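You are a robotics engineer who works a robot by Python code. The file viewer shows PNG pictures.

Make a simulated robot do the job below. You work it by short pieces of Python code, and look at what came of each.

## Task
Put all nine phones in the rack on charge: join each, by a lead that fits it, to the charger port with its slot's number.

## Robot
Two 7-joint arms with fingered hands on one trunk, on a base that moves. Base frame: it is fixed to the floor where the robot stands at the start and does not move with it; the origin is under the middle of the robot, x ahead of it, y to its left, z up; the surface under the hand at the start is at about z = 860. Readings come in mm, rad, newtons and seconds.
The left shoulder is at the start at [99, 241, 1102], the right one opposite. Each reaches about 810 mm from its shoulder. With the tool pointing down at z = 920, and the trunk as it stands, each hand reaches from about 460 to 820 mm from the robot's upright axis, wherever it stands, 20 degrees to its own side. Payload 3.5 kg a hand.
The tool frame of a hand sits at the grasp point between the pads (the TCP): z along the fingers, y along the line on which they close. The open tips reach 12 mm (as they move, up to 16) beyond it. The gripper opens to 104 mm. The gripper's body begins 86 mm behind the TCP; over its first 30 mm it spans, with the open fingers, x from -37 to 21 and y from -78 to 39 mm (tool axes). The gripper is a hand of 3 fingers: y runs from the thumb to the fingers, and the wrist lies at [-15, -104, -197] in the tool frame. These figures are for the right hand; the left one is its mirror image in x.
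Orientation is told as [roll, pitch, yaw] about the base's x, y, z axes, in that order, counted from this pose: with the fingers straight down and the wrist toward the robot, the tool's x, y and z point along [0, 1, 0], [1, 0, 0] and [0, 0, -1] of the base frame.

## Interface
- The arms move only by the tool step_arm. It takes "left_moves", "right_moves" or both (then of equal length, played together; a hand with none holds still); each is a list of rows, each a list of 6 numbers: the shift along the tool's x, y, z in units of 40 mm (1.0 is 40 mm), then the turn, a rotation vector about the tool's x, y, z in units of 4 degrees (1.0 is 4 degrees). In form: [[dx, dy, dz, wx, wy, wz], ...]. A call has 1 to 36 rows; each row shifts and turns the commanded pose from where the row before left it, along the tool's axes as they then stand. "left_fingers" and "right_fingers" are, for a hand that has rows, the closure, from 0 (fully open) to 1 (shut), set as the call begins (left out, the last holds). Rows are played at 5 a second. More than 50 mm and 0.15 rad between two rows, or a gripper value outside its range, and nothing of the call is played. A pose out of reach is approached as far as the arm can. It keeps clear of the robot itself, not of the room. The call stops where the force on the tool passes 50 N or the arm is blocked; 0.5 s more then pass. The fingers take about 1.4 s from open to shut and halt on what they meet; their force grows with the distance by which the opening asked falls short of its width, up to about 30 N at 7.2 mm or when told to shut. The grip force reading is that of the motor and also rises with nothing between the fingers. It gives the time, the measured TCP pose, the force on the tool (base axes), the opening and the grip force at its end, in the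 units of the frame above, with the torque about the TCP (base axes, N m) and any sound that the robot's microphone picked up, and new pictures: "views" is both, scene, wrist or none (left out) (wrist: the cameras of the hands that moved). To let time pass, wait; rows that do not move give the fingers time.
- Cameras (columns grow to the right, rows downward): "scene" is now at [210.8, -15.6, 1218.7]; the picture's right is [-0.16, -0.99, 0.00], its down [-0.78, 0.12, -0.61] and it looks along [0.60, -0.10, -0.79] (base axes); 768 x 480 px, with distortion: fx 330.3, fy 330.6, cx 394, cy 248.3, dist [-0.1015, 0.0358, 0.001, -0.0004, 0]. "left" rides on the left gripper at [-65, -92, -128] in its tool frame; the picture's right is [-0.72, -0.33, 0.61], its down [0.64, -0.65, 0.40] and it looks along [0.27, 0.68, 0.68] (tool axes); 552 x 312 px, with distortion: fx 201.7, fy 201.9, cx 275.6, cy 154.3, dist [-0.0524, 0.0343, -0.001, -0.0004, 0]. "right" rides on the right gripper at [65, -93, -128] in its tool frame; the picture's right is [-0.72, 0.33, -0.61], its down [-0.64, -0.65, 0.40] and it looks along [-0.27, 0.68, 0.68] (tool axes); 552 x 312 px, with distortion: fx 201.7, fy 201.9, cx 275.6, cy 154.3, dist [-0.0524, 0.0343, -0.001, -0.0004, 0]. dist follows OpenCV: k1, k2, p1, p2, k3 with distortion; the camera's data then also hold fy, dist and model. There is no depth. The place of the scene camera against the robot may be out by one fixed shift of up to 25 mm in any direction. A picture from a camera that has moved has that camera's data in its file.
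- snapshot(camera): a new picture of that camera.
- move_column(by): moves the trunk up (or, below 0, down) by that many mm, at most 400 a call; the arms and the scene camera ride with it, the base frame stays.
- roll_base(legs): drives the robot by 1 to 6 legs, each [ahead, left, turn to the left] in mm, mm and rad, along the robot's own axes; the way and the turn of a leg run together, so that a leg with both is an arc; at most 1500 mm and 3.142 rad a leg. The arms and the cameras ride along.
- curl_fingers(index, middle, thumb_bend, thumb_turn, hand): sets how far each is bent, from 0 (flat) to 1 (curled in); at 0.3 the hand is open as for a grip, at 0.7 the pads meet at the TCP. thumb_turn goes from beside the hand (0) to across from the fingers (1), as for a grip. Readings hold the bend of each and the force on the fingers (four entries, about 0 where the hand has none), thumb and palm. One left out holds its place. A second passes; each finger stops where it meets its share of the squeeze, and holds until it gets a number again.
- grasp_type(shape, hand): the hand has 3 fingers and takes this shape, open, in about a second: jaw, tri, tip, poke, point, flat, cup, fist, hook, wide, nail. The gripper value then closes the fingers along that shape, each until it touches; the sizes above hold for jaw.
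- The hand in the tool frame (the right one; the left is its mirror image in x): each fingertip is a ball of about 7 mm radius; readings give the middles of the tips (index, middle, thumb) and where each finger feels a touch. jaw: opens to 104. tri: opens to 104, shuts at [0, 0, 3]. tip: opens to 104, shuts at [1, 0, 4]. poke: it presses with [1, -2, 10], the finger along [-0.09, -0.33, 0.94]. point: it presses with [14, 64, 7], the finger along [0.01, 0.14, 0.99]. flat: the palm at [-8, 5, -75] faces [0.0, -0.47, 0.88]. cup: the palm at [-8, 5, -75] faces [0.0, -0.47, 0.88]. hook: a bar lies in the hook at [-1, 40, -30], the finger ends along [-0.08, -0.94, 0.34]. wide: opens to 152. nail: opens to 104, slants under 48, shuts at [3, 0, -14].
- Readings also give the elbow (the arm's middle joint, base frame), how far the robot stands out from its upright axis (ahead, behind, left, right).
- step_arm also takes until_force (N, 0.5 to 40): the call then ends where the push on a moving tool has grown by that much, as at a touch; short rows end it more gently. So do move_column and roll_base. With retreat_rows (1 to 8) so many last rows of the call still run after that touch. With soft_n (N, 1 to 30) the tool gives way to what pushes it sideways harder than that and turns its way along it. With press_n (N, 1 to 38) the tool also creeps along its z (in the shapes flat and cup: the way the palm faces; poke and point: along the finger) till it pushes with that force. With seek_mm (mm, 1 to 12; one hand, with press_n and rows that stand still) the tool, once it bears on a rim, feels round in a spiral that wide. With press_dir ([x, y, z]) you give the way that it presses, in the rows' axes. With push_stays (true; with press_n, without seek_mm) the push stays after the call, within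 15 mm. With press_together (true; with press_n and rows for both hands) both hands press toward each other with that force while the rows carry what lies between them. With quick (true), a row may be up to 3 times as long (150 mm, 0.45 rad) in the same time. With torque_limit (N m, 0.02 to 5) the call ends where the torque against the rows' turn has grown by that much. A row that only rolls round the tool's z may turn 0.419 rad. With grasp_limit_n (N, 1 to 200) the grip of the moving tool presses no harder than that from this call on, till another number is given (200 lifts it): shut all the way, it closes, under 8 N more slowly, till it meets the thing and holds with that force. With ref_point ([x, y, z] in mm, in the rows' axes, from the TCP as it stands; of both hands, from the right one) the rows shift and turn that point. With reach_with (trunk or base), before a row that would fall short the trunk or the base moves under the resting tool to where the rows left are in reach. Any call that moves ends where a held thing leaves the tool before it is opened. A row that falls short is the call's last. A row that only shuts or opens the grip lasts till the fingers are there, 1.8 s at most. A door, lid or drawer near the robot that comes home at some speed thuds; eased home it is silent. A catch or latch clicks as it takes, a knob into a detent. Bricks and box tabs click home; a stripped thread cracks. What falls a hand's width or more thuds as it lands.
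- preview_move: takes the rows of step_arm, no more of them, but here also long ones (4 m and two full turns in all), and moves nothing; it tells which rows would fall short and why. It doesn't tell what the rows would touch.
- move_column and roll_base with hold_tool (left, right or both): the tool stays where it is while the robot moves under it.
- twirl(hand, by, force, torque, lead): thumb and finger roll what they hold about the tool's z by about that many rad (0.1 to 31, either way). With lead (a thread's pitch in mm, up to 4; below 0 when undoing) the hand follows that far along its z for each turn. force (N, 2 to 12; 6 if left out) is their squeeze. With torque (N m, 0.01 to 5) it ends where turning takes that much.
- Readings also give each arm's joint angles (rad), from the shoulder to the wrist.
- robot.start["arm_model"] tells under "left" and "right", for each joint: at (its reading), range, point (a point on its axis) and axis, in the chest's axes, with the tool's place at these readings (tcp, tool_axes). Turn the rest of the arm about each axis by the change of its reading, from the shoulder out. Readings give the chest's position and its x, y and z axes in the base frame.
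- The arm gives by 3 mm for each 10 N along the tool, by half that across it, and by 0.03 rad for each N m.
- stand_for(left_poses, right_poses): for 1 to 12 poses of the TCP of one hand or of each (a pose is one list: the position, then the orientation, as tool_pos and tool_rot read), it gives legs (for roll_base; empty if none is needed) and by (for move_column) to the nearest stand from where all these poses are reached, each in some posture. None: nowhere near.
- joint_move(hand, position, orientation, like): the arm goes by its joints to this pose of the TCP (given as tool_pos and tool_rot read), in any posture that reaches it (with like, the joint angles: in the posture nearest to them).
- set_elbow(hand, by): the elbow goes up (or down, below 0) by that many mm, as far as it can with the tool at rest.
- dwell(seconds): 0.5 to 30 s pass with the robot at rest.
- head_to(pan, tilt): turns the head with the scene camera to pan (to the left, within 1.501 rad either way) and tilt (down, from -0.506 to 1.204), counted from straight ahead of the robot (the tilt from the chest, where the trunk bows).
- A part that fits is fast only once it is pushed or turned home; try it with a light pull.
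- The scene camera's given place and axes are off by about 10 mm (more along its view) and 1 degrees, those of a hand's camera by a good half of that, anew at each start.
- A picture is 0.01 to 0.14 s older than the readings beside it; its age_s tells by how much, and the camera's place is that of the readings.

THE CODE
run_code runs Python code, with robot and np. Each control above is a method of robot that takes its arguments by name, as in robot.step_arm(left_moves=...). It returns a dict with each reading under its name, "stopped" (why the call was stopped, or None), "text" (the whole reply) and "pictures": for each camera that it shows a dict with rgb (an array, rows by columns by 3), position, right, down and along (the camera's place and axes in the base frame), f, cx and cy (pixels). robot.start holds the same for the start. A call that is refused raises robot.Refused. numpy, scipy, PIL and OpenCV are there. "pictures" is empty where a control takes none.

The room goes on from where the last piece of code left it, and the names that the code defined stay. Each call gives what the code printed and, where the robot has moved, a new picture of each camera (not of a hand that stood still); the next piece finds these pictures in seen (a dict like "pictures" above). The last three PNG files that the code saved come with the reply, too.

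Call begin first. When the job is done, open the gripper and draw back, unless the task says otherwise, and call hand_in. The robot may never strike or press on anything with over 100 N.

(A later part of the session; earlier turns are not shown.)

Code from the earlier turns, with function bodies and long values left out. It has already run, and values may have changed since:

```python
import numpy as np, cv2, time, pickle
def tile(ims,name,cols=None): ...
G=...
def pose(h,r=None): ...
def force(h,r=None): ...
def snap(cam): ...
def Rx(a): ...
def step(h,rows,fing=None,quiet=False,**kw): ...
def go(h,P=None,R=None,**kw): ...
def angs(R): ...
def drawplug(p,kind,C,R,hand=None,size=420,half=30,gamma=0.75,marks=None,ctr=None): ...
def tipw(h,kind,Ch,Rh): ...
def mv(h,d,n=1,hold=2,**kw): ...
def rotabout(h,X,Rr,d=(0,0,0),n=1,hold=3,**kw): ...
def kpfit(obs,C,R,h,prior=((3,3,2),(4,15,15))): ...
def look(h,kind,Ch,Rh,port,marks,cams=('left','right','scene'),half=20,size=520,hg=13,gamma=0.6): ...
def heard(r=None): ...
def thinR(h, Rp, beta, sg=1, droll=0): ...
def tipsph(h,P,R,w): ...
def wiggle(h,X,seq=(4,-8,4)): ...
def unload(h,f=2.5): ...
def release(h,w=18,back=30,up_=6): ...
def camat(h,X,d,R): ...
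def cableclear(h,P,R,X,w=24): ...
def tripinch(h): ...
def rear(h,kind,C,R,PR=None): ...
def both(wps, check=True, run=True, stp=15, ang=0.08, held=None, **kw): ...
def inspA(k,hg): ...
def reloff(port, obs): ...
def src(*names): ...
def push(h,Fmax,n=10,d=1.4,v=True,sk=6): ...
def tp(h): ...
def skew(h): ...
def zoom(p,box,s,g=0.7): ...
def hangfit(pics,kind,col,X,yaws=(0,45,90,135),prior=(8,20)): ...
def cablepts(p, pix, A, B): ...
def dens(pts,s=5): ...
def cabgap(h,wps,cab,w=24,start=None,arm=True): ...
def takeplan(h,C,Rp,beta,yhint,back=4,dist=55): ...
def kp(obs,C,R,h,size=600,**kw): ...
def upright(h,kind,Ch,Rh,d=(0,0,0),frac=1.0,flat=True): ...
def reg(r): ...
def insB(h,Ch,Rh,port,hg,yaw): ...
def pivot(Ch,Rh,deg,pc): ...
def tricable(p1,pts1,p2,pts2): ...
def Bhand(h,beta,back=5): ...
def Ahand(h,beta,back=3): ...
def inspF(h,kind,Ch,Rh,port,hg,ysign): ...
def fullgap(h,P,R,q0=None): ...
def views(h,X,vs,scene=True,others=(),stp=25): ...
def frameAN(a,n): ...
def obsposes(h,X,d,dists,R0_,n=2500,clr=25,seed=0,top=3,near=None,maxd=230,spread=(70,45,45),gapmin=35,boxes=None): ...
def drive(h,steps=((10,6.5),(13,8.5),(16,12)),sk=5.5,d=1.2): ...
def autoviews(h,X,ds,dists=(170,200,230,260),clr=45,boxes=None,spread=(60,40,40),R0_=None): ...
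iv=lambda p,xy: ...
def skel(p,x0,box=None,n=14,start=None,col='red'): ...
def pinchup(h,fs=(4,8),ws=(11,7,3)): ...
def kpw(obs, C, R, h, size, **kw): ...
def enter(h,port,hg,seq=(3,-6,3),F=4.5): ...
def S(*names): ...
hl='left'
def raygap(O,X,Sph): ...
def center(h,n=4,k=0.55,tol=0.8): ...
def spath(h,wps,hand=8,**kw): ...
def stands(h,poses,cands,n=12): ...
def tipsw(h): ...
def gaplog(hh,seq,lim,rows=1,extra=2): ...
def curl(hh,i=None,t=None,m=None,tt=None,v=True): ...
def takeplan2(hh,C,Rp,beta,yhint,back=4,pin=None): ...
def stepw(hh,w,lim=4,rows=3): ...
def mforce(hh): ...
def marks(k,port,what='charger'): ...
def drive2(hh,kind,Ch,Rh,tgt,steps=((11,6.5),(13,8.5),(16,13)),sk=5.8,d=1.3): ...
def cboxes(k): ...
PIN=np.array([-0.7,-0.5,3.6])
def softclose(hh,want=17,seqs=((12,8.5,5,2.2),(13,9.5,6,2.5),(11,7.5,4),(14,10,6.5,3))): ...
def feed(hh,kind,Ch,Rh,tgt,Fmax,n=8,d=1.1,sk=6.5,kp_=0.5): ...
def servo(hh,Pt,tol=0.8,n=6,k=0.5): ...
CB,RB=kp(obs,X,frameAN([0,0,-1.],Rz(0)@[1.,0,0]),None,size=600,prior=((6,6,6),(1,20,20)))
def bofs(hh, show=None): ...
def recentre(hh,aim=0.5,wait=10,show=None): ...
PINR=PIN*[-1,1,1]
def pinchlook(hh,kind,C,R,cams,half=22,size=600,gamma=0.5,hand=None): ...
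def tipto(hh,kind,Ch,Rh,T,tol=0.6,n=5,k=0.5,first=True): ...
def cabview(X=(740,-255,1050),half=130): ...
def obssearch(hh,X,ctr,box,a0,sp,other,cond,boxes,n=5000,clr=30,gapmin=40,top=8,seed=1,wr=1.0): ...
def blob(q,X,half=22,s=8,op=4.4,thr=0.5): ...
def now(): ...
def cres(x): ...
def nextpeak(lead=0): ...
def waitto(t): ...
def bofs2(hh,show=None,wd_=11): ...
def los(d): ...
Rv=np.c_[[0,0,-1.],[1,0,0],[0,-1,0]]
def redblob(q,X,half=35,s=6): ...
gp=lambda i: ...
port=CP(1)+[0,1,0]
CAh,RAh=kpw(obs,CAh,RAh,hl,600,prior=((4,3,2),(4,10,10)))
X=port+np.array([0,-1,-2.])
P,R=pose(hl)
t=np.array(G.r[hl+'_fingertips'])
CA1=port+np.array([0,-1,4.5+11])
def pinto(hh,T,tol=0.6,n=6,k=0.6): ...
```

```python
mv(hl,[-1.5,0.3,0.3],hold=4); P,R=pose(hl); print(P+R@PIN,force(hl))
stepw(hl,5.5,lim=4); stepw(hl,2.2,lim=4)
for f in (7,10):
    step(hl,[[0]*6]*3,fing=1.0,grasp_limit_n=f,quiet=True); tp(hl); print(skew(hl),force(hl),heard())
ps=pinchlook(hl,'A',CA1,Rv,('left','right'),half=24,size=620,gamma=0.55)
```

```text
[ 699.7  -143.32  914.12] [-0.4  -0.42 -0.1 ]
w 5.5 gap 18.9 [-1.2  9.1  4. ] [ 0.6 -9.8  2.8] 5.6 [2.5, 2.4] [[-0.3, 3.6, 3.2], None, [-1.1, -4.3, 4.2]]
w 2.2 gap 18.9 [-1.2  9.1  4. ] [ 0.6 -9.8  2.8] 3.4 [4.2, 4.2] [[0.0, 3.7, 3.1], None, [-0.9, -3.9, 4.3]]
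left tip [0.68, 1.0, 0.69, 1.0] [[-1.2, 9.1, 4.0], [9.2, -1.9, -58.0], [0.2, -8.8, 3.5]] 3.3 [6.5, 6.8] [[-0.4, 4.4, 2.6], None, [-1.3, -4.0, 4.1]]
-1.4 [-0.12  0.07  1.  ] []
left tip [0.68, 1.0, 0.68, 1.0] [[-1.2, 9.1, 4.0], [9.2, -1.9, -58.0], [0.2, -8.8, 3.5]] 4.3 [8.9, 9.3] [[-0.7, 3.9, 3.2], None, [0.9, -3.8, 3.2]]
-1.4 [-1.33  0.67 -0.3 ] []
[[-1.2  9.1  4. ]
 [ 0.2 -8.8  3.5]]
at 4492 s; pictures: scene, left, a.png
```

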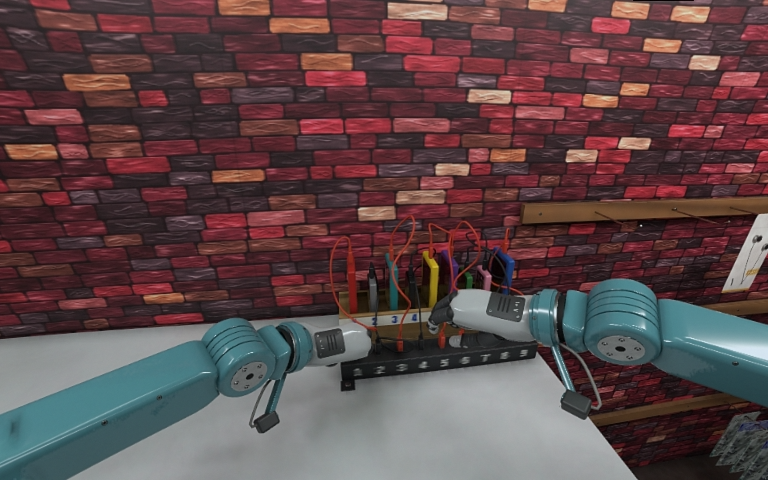

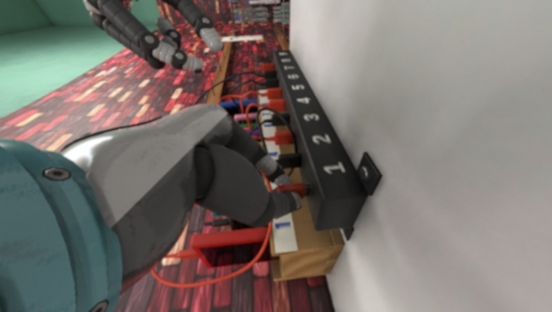

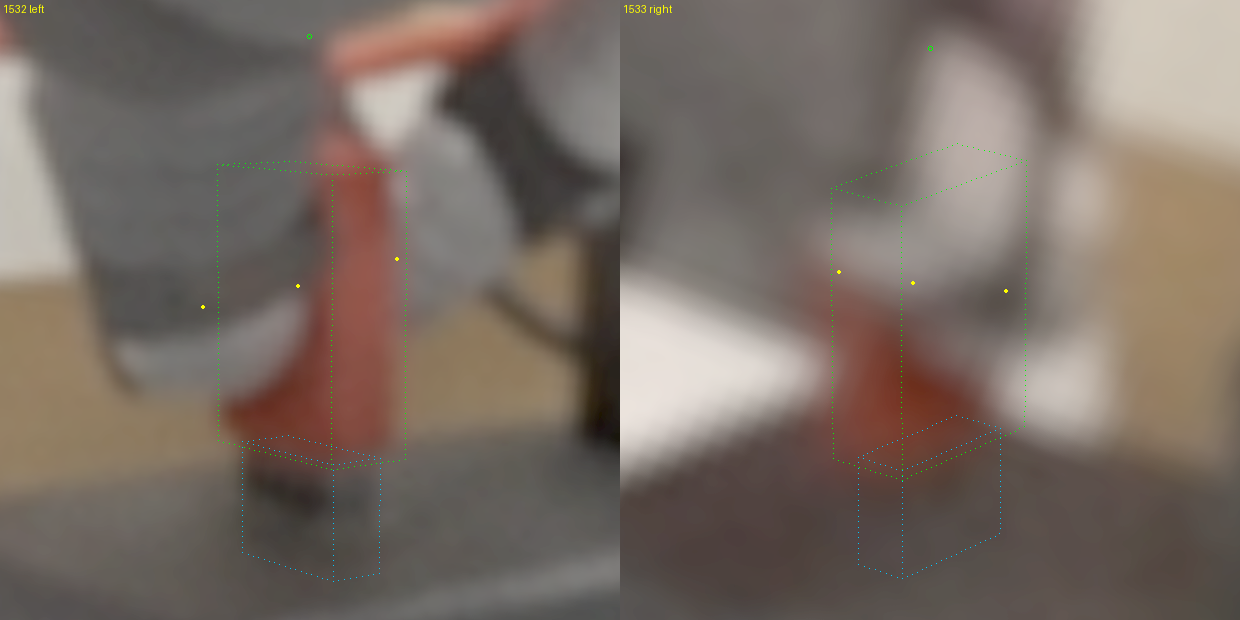

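```python
P,R=pose(hl)
CAh=R.T@(np.array([699.8,-143.8,912.3])-P); RAh=R.T@Rv
tgt=tipw(hl,'A',CAh,RAh).copy(); print(tgt); tgt[2]=896.5
ok=drive2(hl,'A',CAh,RAh,tgt,steps=((13,8.0),(16,12.5)))
print(ok)
ps=look(hl,'A',CAh,RAh,port,marks(1,port,'charger'),cams=('left','right'),half=24,size=620,hg=12,gamma=0.55)
```

```text
[ 699.8 -143.8  892.3]
(-0.4,-0.5,-4.6) F(-0.3,0.8,1.6) sk-1.9 | (-1.1,-1.1,-4.1) F(-0.0,1.0,3.3) sk-1.9 | (-0.6,-1.2,-4.4) F(-0.3,0.4,5.3) sk-1.9 | (-0.7,-0.3,-4.4) F(-0.2,0.1,5.7) sk-3.5 | (-0.9,0.3,-5.6) F(-0.4,0.1,7.4) sk-2.8 | (-1.3,-0.1,-7.2) F(-1.6,0.2,8.4) sk-4.0 grip [13.0, 13.4] 
(-1.5,-0.6,-7.7) F(-1.7,0.9,8.4) sk-3.1 | (-0.7,-0.7,-7.9) F(-3.0,0.7,9.7) sk-3.1 | (-0.3,-0.6,-9.4) F(-3.9,0.7,11.3) sk-4.4 | (-0.9,-1.0,-8.7) F(-2.8,1.0,11.9) sk-5.3 | (-0.7,-1.6,-10.1) F(-4.2,1.0,12.9) sk-5.9 grip [15.9, 18.5] 
False
ids [1534, 1535] tip-port [ -0.95  -1.92 -10.06]
at 4504 s; pictures: scene, left, a.png
```

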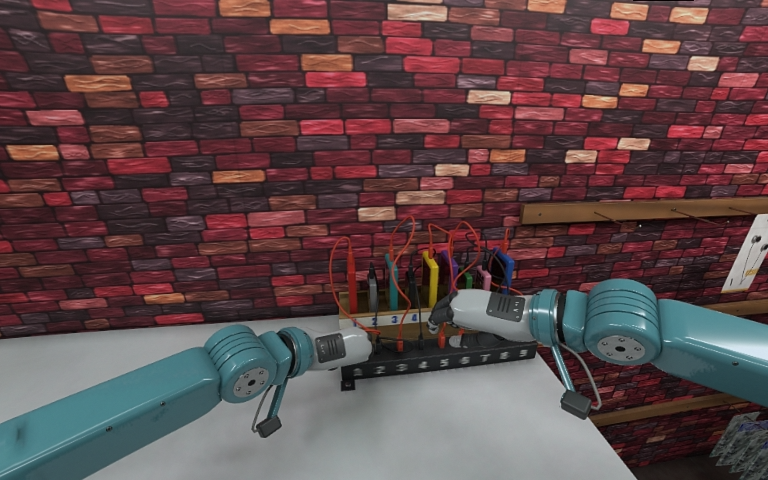

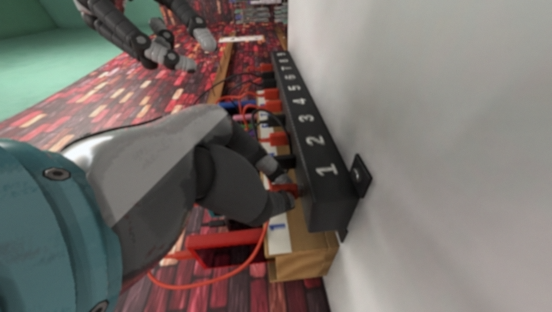

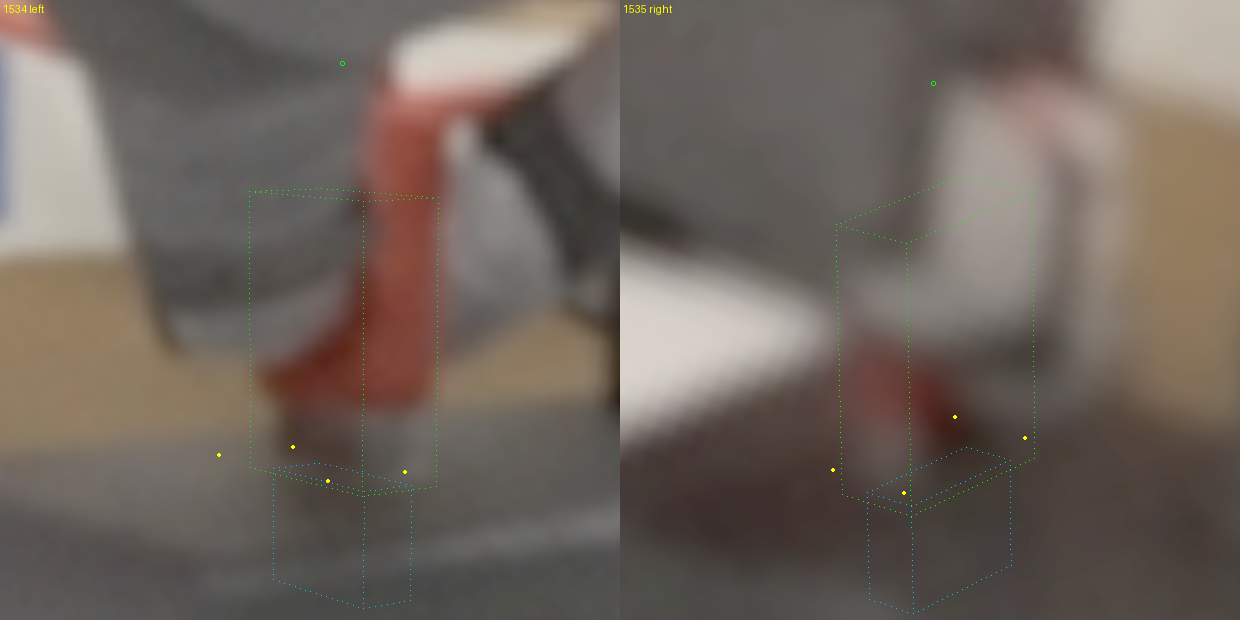

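```python
for i in range(6):
    F=mforce(hl)
    d=np.array([np.clip(0.35*F[0],-1.2,1.2),np.clip(0.3*F[1],-0.6,0.6),np.clip(0.3*(F[2]-10.5),-0.6,0.8)])
    mv(hl,d,hold=4); hd=heard()
    print(d.round(1),tipw(hl,'A',CAh,RAh)-tgt,mforce(hl),round(skew(hl),1),hd)
    if hd or abs(skew(hl))>7: break
ps=look(hl,'A',CAh,RAh,port,marks(1,port,'charger'),cams=('left','right'),half=24,size=620,hg=12,gamma=0.55)
```

```text
[-1.2  0.3  0.7] [ -0.93  -1.33 -10.07] [-2.04 -0.13 12.08] -6.0 []
[-0.7 -0.   0.5] [-1.23  0.14 -9.67] [-0.3  -0.7  10.54] -4.7 []
[-0.1 -0.2  0. ] [ -1.23  -1.   -10.37] [-0.05 -0.53 10.53] -5.9 []
[-0.  -0.2  0. ] [ -1.23  -1.   -10.37] [-0.23 -0.2  10.52] -5.9 []
[-0.1 -0.1  0. ] [ -1.32  -1.03 -10.47] [ 0.11 -0.44 10.08] -5.9 []
[ 0.  -0.1 -0.1] [ -1.1   -1.07 -10.67] [-1.    0.15 11.05] -5.9 []
ids [1536, 1537] tip-port [ -1.4   -1.37 -10.67]
at 4511 s; pictures: scene, a.png
```

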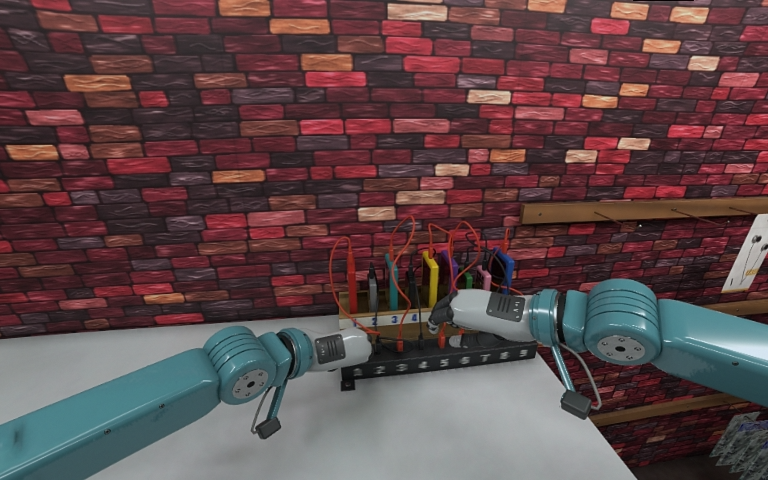

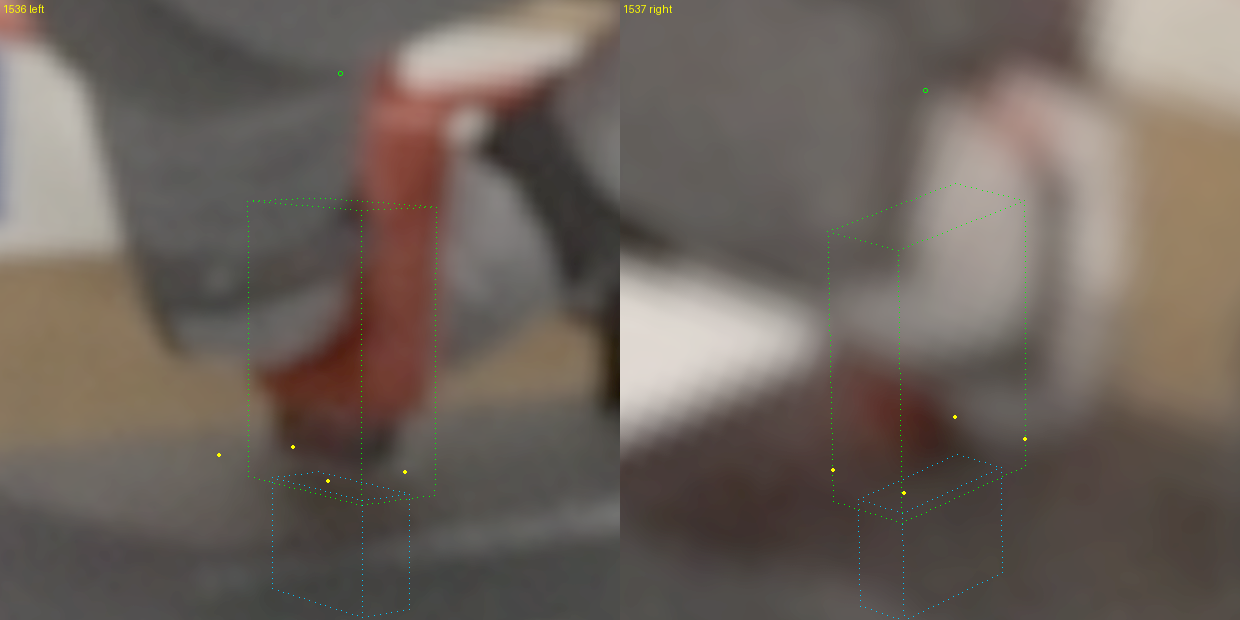

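```python
def pushnull(hh,Fz,n=8,sk=7.5,dz=1.0):
    for i in range(n):
        F=mforce(hh)
        if F[2]>Fz and abs(F[0])<1.2: break
        d=np.array([np.clip(0.35*F[0]-0.25,-1.2,1.2),np.clip(0.3*F[1],-0.6,0.6),-dz if F[2]<Fz else 0])
        mv(hh,d,hold=4); hd=heard()
        print(d.round(1),(tipw(hh,'A',CAh,RAh)-tgt).round(1),mforce(hh).round(1),round(skew(hh),1),hd,G.r['stopped'] or '')
        if hd: return True
        if abs(skew(hh))>sk or G.r['stopped']: break
    return False
ok=pushnull(hl,15)
tp(hl)
ps=look(hl,'A',CAh,RAh,port,marks(1,port,'charger'),cams=('left','right'),half=24,size=620,hg=12,gamma=0.55)
```

```text
[-0.6  0.  -1. ] [ -1.4  -1.  -10.8] [-0.6  0.4 10.6] -5.9 [] 
[-0.5  0.1 -1. ] [ -1.5  -1.  -10.9] [-0.6 -0.1 10.6] -5.9 [] 
[-0.5 -0.  -1. ] [ -2.9  -0.1 -11.9] [ 0.   0.5 12. ] -7.4 [] 
[-0.2  0.2 -1. ] [ -2.9  -0.1 -12.1] [-0.2  0.5 13.2] -7.4 [] 
[-0.3  0.2 -1. ] [ -2.9   0.  -12.2] [ 0.2  0.4 13.5] -7.3 [] 
[-0.2  0.1 -1. ] [ -4.    0.1 -13.7] [-0.4  0.6 12.9] -8.4 [] 
left tip [0.66, 1.0, 0.71, 1.0] [[-0.9, 9.8, 4.8], [9.2, -1.9, -58.0], [7.5, -5.3, 0.7]] 2.2 [16.1, 18.3] [[-0.4, 5.8, 4.5], None, [5.1, 0.3, 1.8]]
ids [1538, 1539] tip-port [ -4.3   -0.22 -13.65]
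at 4517 s; pictures: scene, a.png
```

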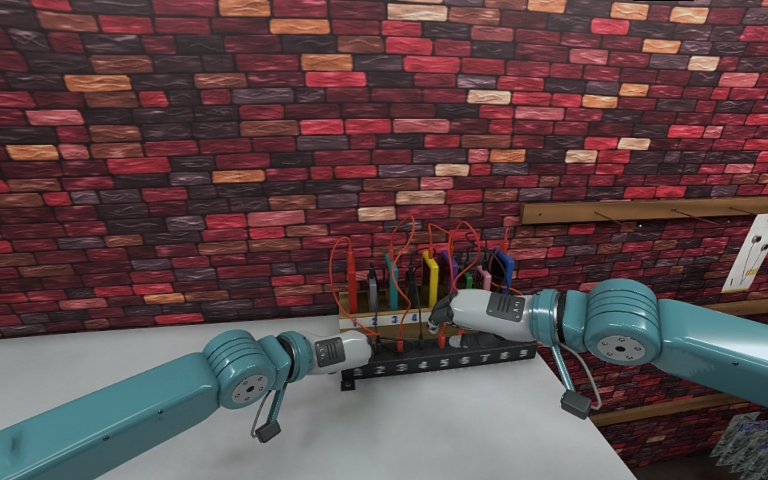

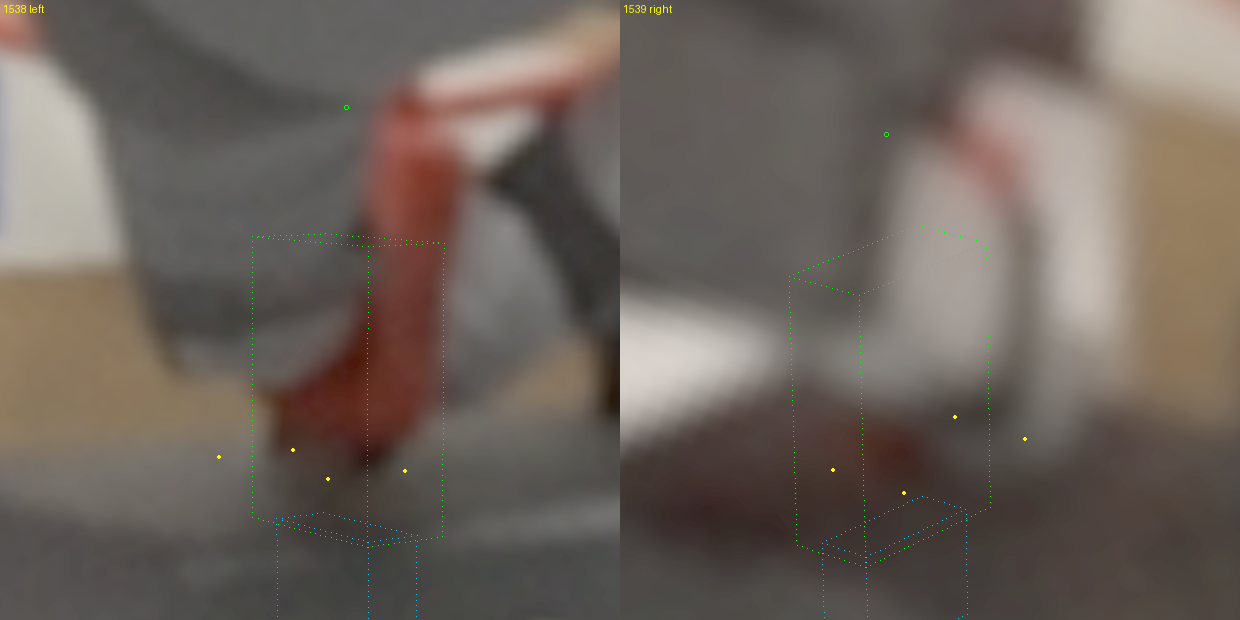

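```python
for i in range(6):
    F=mforce(hl)
    if F[2]<2.5: break
    mv(hl,[0.3*F[0]+0.6,0.3*F[1],min(2.5,0.35*F[2])],hold=3); print(mforce(hl),skew(hl),heard())
stepw(hl,12,lim=4,rows=4)
P,R=pose(hl); print(P+R@PIN,force(hl),heard())
ps=pinchlook(hl,'A',CA1,Rv,('left','right'),half=24,size=620,gamma=0.55)
```

```text
[-1.34  0.72 10.86] -7.5 []
[-1.79  0.28  8.4 ] -7.5 []
[-1.46 -0.47  6.05] -7.5 []
[-0.35 -0.36  3.71] -6.1000000000000005 []
[-0.7  -0.48  3.25] -6.1000000000000005 []
[-0.84 -0.81  1.4 ] -6.1000000000000005 []
w 12 gap 27.7 [-1.  12.5  3.7] [  0.  -15.2   2.6] 9.9 [0.0, 1.0] [None, None, [-3.2, -17.8, 13.4]]
[ 697.14 -141.96  907.42] [ 0.49 -0.28  0.7 ] []
[[ -1.   12.5   3.7]
 [  0.  -15.2   2.6]]
at 4524 s; pictures: scene, left, a.png
```

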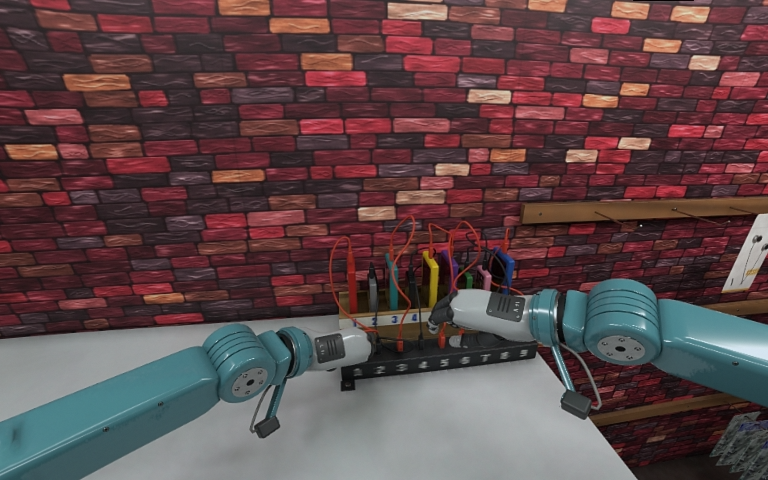

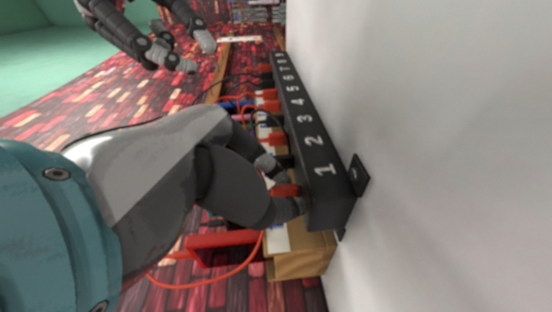

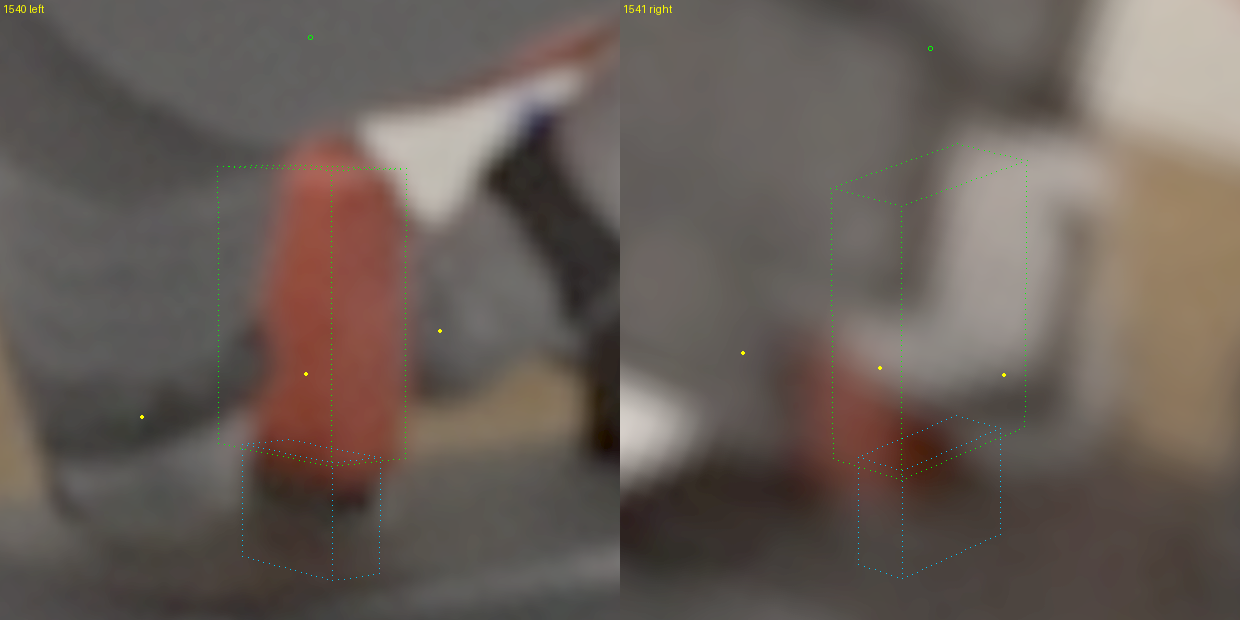

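```python
mv(hl,[0.5,-1,3],hold=3); print(force(hl))
pinto(hl,np.array([699.0,-143.7,913.5]))
tp(hl)
CA1=np.array([699.5,-143.8,910.5])
ps=pinchlook(hl,'A',CA1,Rv,('left','right'),half=24,size=620,gamma=0.55)
```

```text
[-0.57  0.57  1.  ]
pinch [ 698.75 -143.27  913.22] [-0.37  0.21  0.5 ] [-76.74  48.6  -19.72]
left tip [0.64, 0.93, 0.66, 1.0] [[-1.0, 12.5, 3.7], [9.4, -3.0, -46.8], [-0.1, -12.7, 3.5]] 9.1 [0.0, 0.0] None
[[ -1.   12.5   3.7]
 [ -0.1 -12.7   3.5]]
at 4529 s; pictures: scene, left, a.png
```

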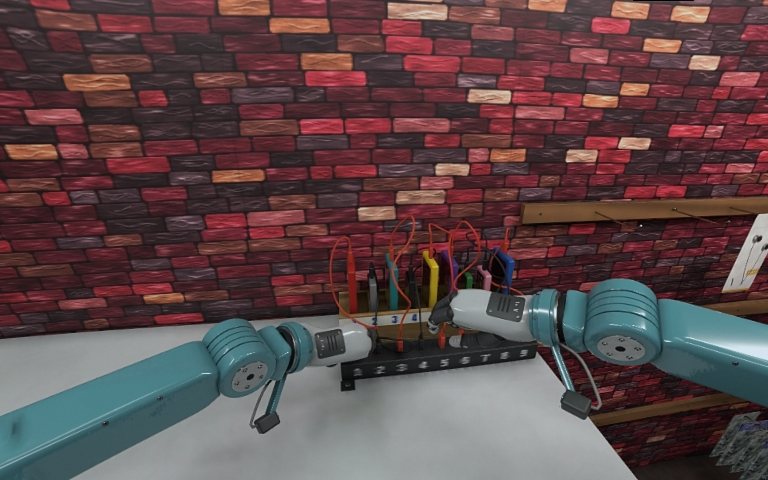

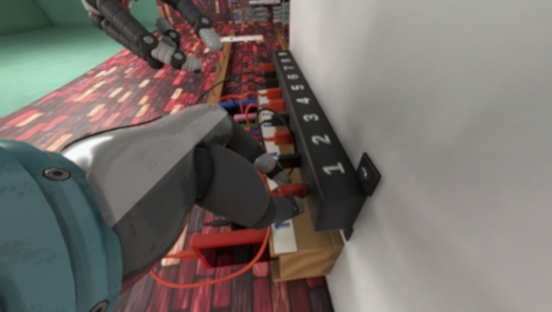

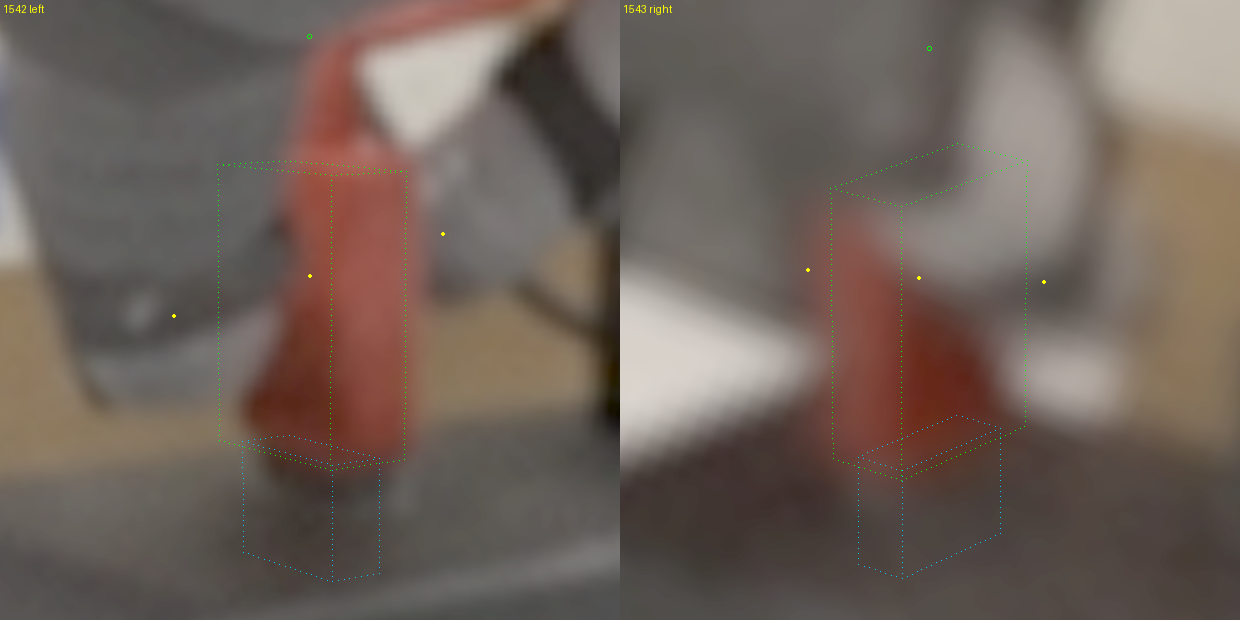

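```python
mv(hl,[-0.2,-0.8,0.5],hold=4); P,R=pose(hl); print(P+R@PIN,force(hl))
stepw(hl,8,lim=4); stepw(hl,5.5,lim=4); stepw(hl,2.2,lim=4)
for f in (7,10,13,16):
    step(hl,[[0]*6]*3,fing=1.0,grasp_limit_n=f,quiet=True); print(f,skew(hl),force(hl),heard())
tp(hl)
P,R=pose(hl)
CAh=R.T@(np.array([698.6,-144.2,910.7])-P); RAh=R.T@Rv
tgt=tipw(hl,'A',CAh,RAh).copy(); tgt[2]=896.5
ok=False
if abs(skew(hl))<4: ok=pushnull(hl,15,n=10,sk=6.0,dz=1.5)
print(ok)
ps=look(hl,'A',CAh,RAh,port,marks(1,port,'charger'),cams=('left','right'),half=24,size=620,hg=12,gamma=0.55)
```

```text
[ 699.9  -145.14  916.22] [-0.17 -0.88 -0.2 ]
w 8 gap 23.7 [-0.3 11.   4. ] [ -0.1 -12.7   3.5] 6.7 [0.1, 0.1] None
w 5.5 gap 22.1 [-0.9 10.2  4.3] [  0.3 -11.9   2.6] 4.4 [0.3, 1.1] [None, None, [-0.6, -5.8, 3.4]]
w 2.2 gap 19.8 [-1.1  8.5  3.9] [  0.3 -11.3   2.5] 5.2 [3.5, 3.7] [[0.4, 3.1, 2.9], None, [-1.3, -5.4, 3.4]]
7 -0.7000000000000001 [ 0.48  0.13 -0.6 ] []
10 -0.7000000000000001 [-1.    0.97 -0.9 ] []
13 -0.7000000000000001 [0.02 1.04 0.2 ] []
16 -0.9000000000000001 [-0.79  1.34 -0.5 ] []
left tip [0.68, 1.0, 0.69, 1.0] [[-1.1, 8.5, 3.9], [9.1, -2.6, -58.3], [-0.2, -9.1, 3.3]] 1.1 [14.9, 16.1] [[-1.1, 4.4, 3.6], None, [-1.2, -3.7, 5.2]]
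[-0.4  0.4 -1.5] [-0.1  0.  -6.1] [0.1 0.4 1.4] -1.4 [] 
[-0.2  0.1 -1.5] [-0.7  1.4 -7.5] [0.3 0.6 3.7] -1.4 [] 
[-0.1  0.2 -1.5] [-0.8  1.4 -7.8] [-0.   0.6  5. ] -1.4 [] 
[-0.3  0.2 -1.5] [-1.8  0.8 -8.4] [-0.6  0.9  7.3] -3.8 [] 
[-0.5  0.3 -1.5] [-2.2  1.  -8.9] [-0.4 -0.1  7.9] -2.4 [] 
[-0.4 -0.  -1.5] [ -2.3   0.4 -10.8] [0.6 0.4 8. ] -4.2 [] 
[-0.   0.1 -1.5] [ -2.3   0.3 -11.2] [-0.2  0.7  8.8] -4.2 [] 
[-0.3  0.2 -1.5] [ -2.4   1.6 -11.1] [-0.7 -0.1 10.2] -4.8 [] 
[-0.5 -0.  -1.5] [ -2.5   1.5 -13.3] [-0.2 -0.1 10.9] -5.8 [] 
[-0.3 -0.  -1.5] [ -2.8   1.1 -13.8] [-0.5  1.  11.4] -5.8 [] 
False
ids [1544, 1545] tip-port [ -4.27   0.44 -13.79]
at 4546 s; pictures: scene, left, a.png
```

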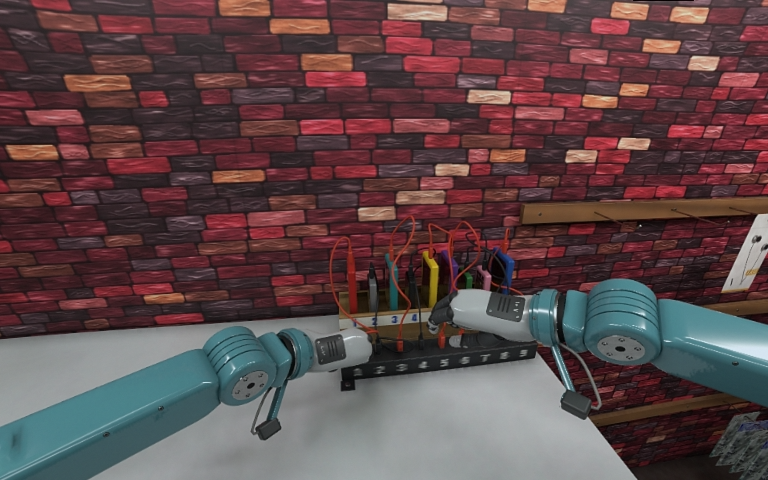

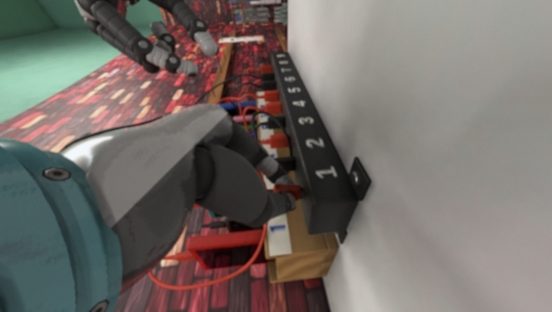

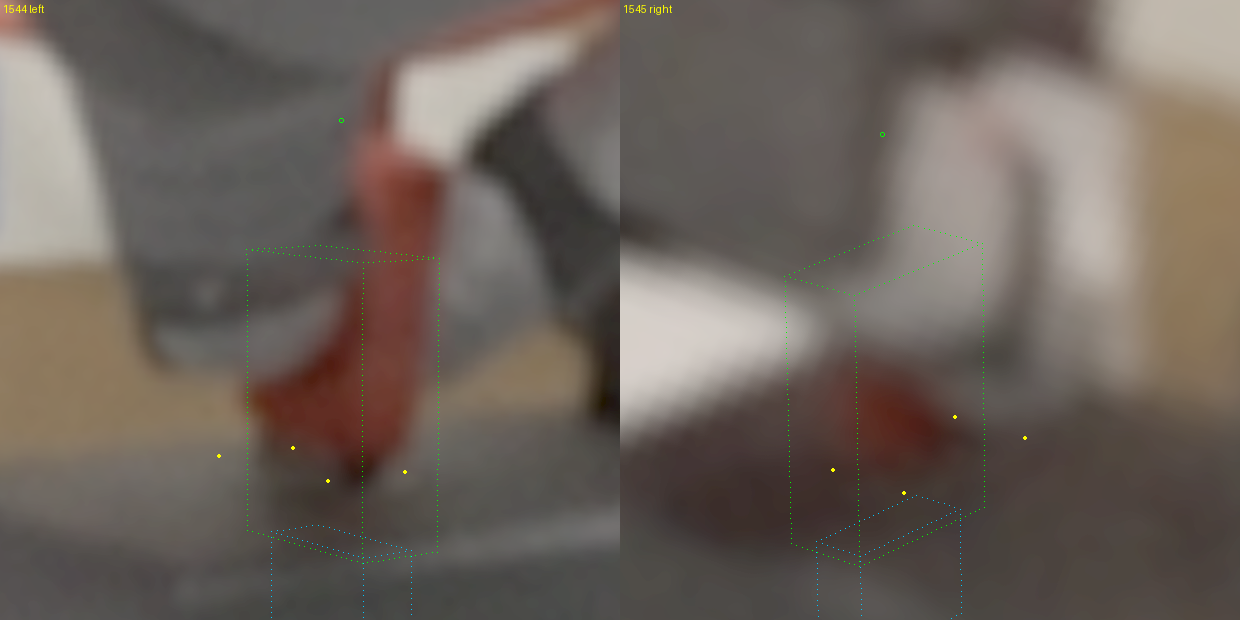

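```python
for i,d in enumerate([(1.2,0.6,0),(1.2,0.6,0),(1.0,0.4,-0.3),(0.8,0.3,-0.3)]):
    mv(hl,d,hold=4); hd=heard(); F=mforce(hl)
    print(d,(tipw(hl,'A',CAh,RAh)-tgt).round(1),F.round(1),round(skew(hl),1),hd,G.r['stopped'] or '')
    if hd or abs(skew(hl))>7.5 or np.linalg.norm(F[:2])>4.5: break
ps=look(hl,'A',CAh,RAh,port,marks(1,port,'charger'),cams=('left','right'),half=24,size=620,hg=12,gamma=0.55)
```

```text
(1.2, 0.6, 0) [ -3.8   0.7 -13.1] [-2.2  0.4 11.9] -5.8 [] 
(1.2, 0.6, 0) [ -2.2   0.8 -13.1] [-3.3  0.1 12.3] -5.8 [] 
(1.0, 0.4, -0.3) [ -0.9   0.7 -16.3] [-2.7 -0.7 11.4] -5.8 ['heard: snap'] 
ids [1546, 1547] tip-port [ -2.41   0.03 -16.29]
at 4550 s; pictures: scene, a.png
```

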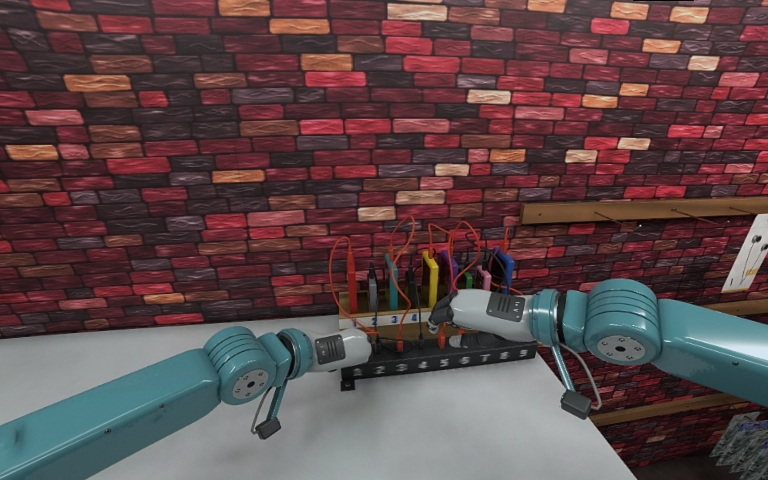

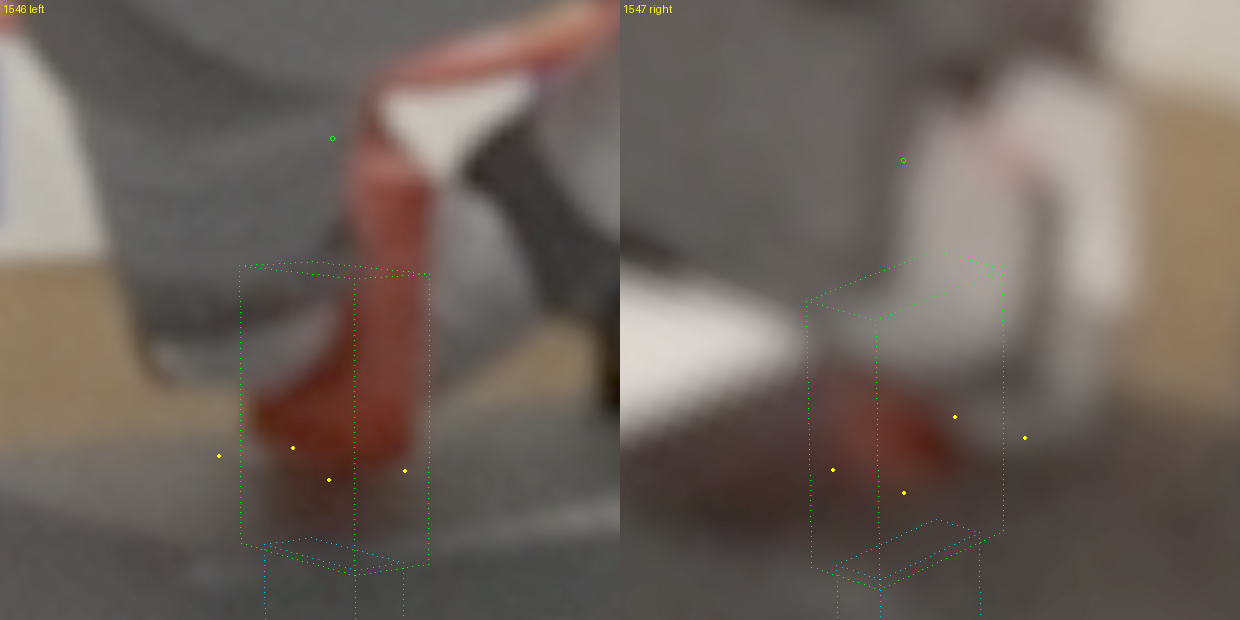

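```python
push(hl,13,n=2,d=1.0,sk=7.5)
for i in range(7):
    F=mforce(hl)
    if F[2]<2.5: break
    mv(hl,[0.25*F[0]+0.4,0.3*F[1],min(2.5,0.35*F[2])],hold=3); print(mforce(hl),round(skew(hl),1),heard())
stepw(hl,14,lim=4,rows=4)
mv(hl,[0,0,3],hold=3)
P,R=pose(hl); print(P+R@PIN,force(hl),heard()); tp(hl)
CA1=np.array([699.5,-143.8,907.5])
ps=pinchlook(hl,'A',CA1,Rv,('left','right'),half=24,size=620,gamma=0.55)
```

```text
z908.3 F(-2.1,-1.1,10.9) sk(5.8,-1.9) | z908.0 F(-1.6,-1.8,11.8) sk(5.8,-1.9) grip [17.1, 16.6] 
[-1.51 -1.48  9.77] -5.8 []
[-1.   -0.95  6.51] -5.8 []
[-2.08 -0.7   3.61] -7.0 []
[-1.73 -1.04  2.48] -7.0 []
w 14 gap 29.6 [-1.2 14.6  4.6] [  1.4 -15.    3.7] 15.2 [0.0, 3.0] [None, None, [-3.5, -18.0, 12.3]]
[ 700.16 -143.09  909.02] [-0.1  -0.03  0.2 ] []
left tip [0.64, 0.93, 0.65, 1.0] [[-1.2, 14.6, 4.6], [8.2, -3.9, -47.3], [-0.5, -15.8, 2.6]] 14.0 [0.0, 0.0] None
[[ -1.2  14.6   4.6]
 [ -0.5 -15.8   2.6]]
at 4558 s; pictures: scene, left, a.png
```

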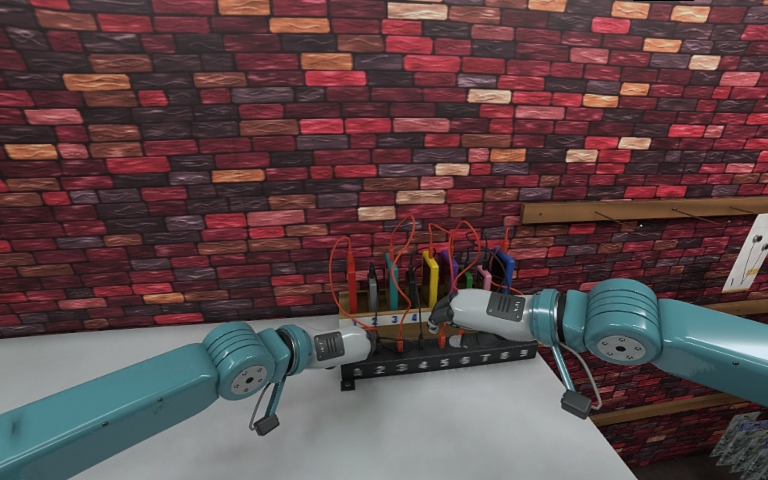

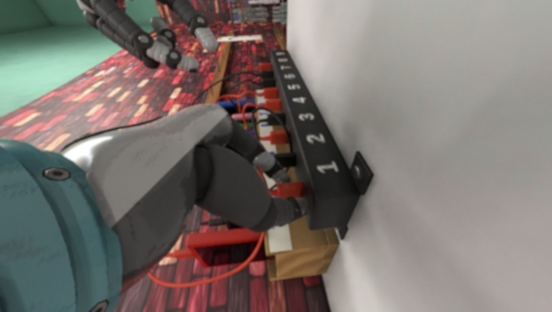

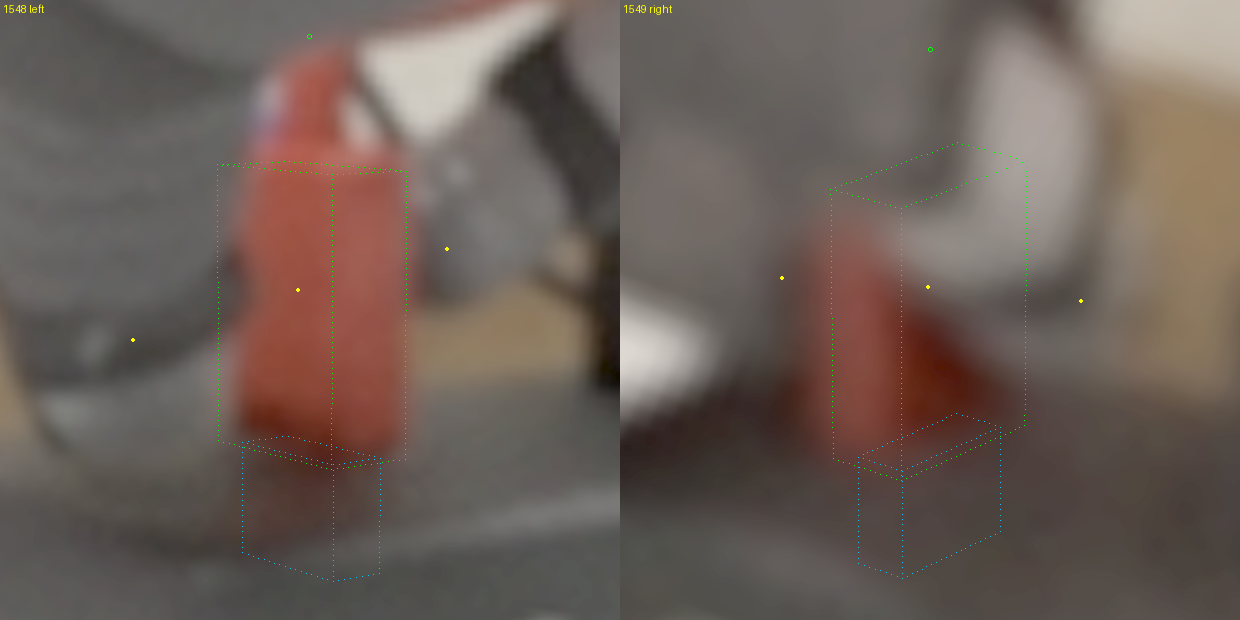

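```python
stepw(hl,18,lim=4,rows=3)
mv(hl,[0,0,3],hold=3)
ps=[snap(c) for c in ('left','right','scene')]
tile([drawplug(q,None,np.array([705,-150,935.]),RB,None,half=70,size=600,gamma=0.6) for q in ps],'a.png')
```

```text
w 18 gap 33.0 [ 0.1 16.3  3.4] [  0.3 -16.7   3.1] 15.6 [0.0, 0.0] None
at 4560 s; pictures: scene, left, a.png
```

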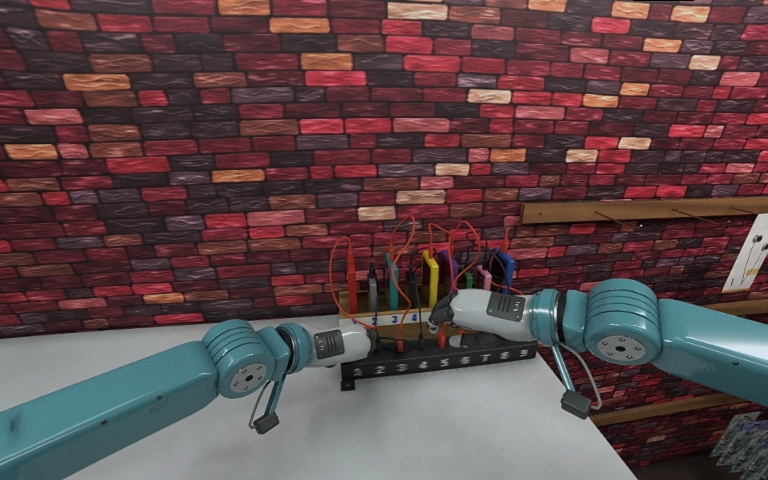

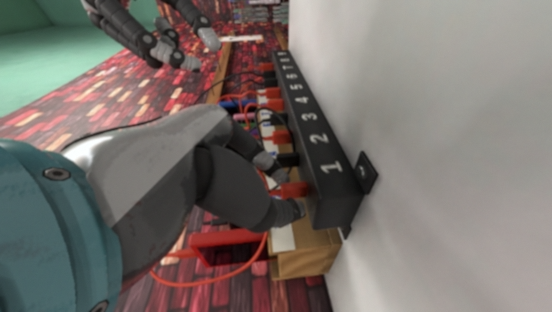

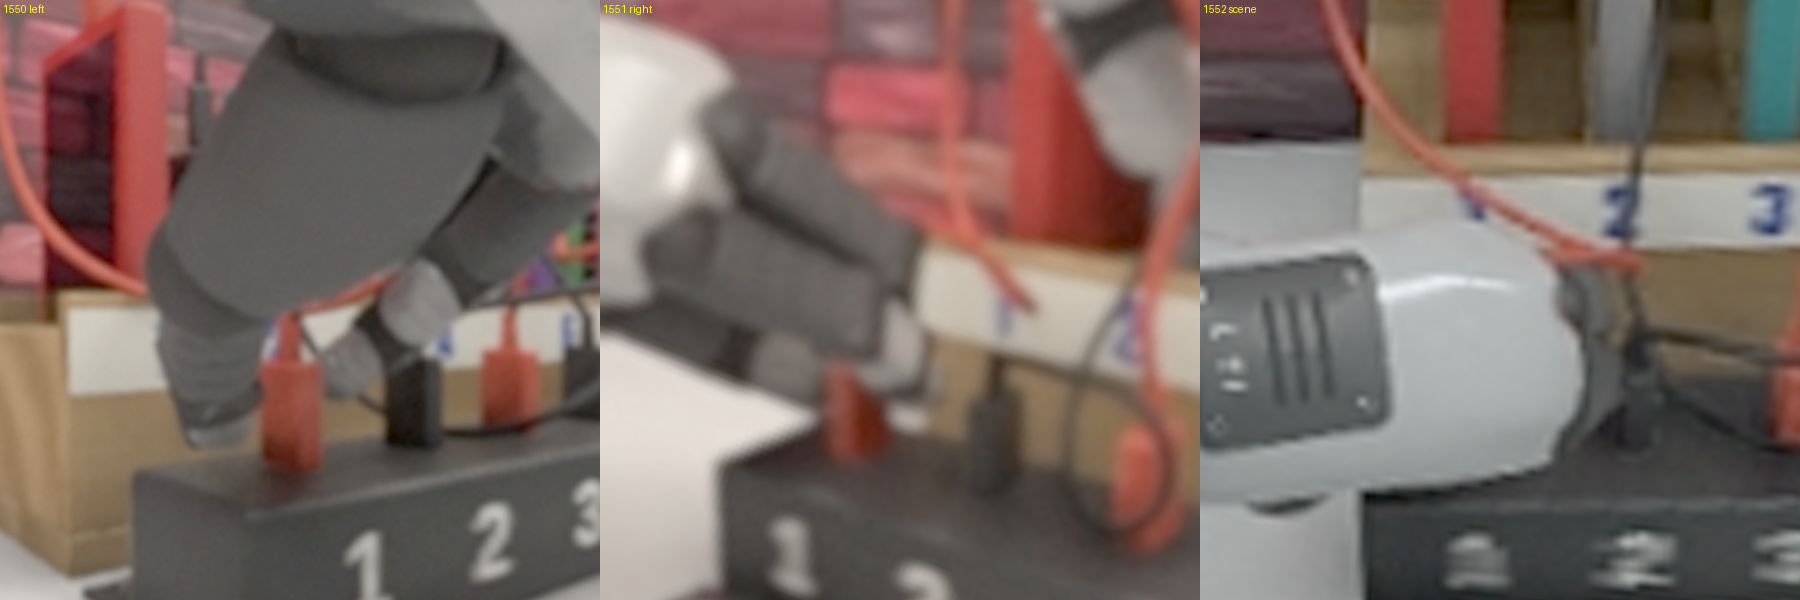

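```python
P,R=pose(hl)
go(hl,P+np.array([-22,1,8.]),stp=5,until_force=3)
P,R=pose(hl); go(hl,P+np.array([-35,8,20.]),stp=8,until_force=3)
print(heard())
ps=[snap(c) for c in ('left','right','scene')]
tile([drawplug(q,None,np.array([705,-160,925.]),RB,None,half=70,size=600,gamma=0.6) for q in ps],'a.png')
```

```text
t4562 l P[ 674.6 -141.4  923.3] F[0.1 0.4 0.7] w15.6 ff(0.0, 0.0, 0.0) | stops so far: 1 err 1.6 mm 0.0 deg
t4564 l P[ 640.4 -134.   944.1] F[-1.1 -0.1  0. ] w15.6 ff(0.0, 0.0, 0.0) | stops so far: 1 err 1.3 mm 0.1 deg
[]
at 4564 s; pictures: scene, left, a.png
```

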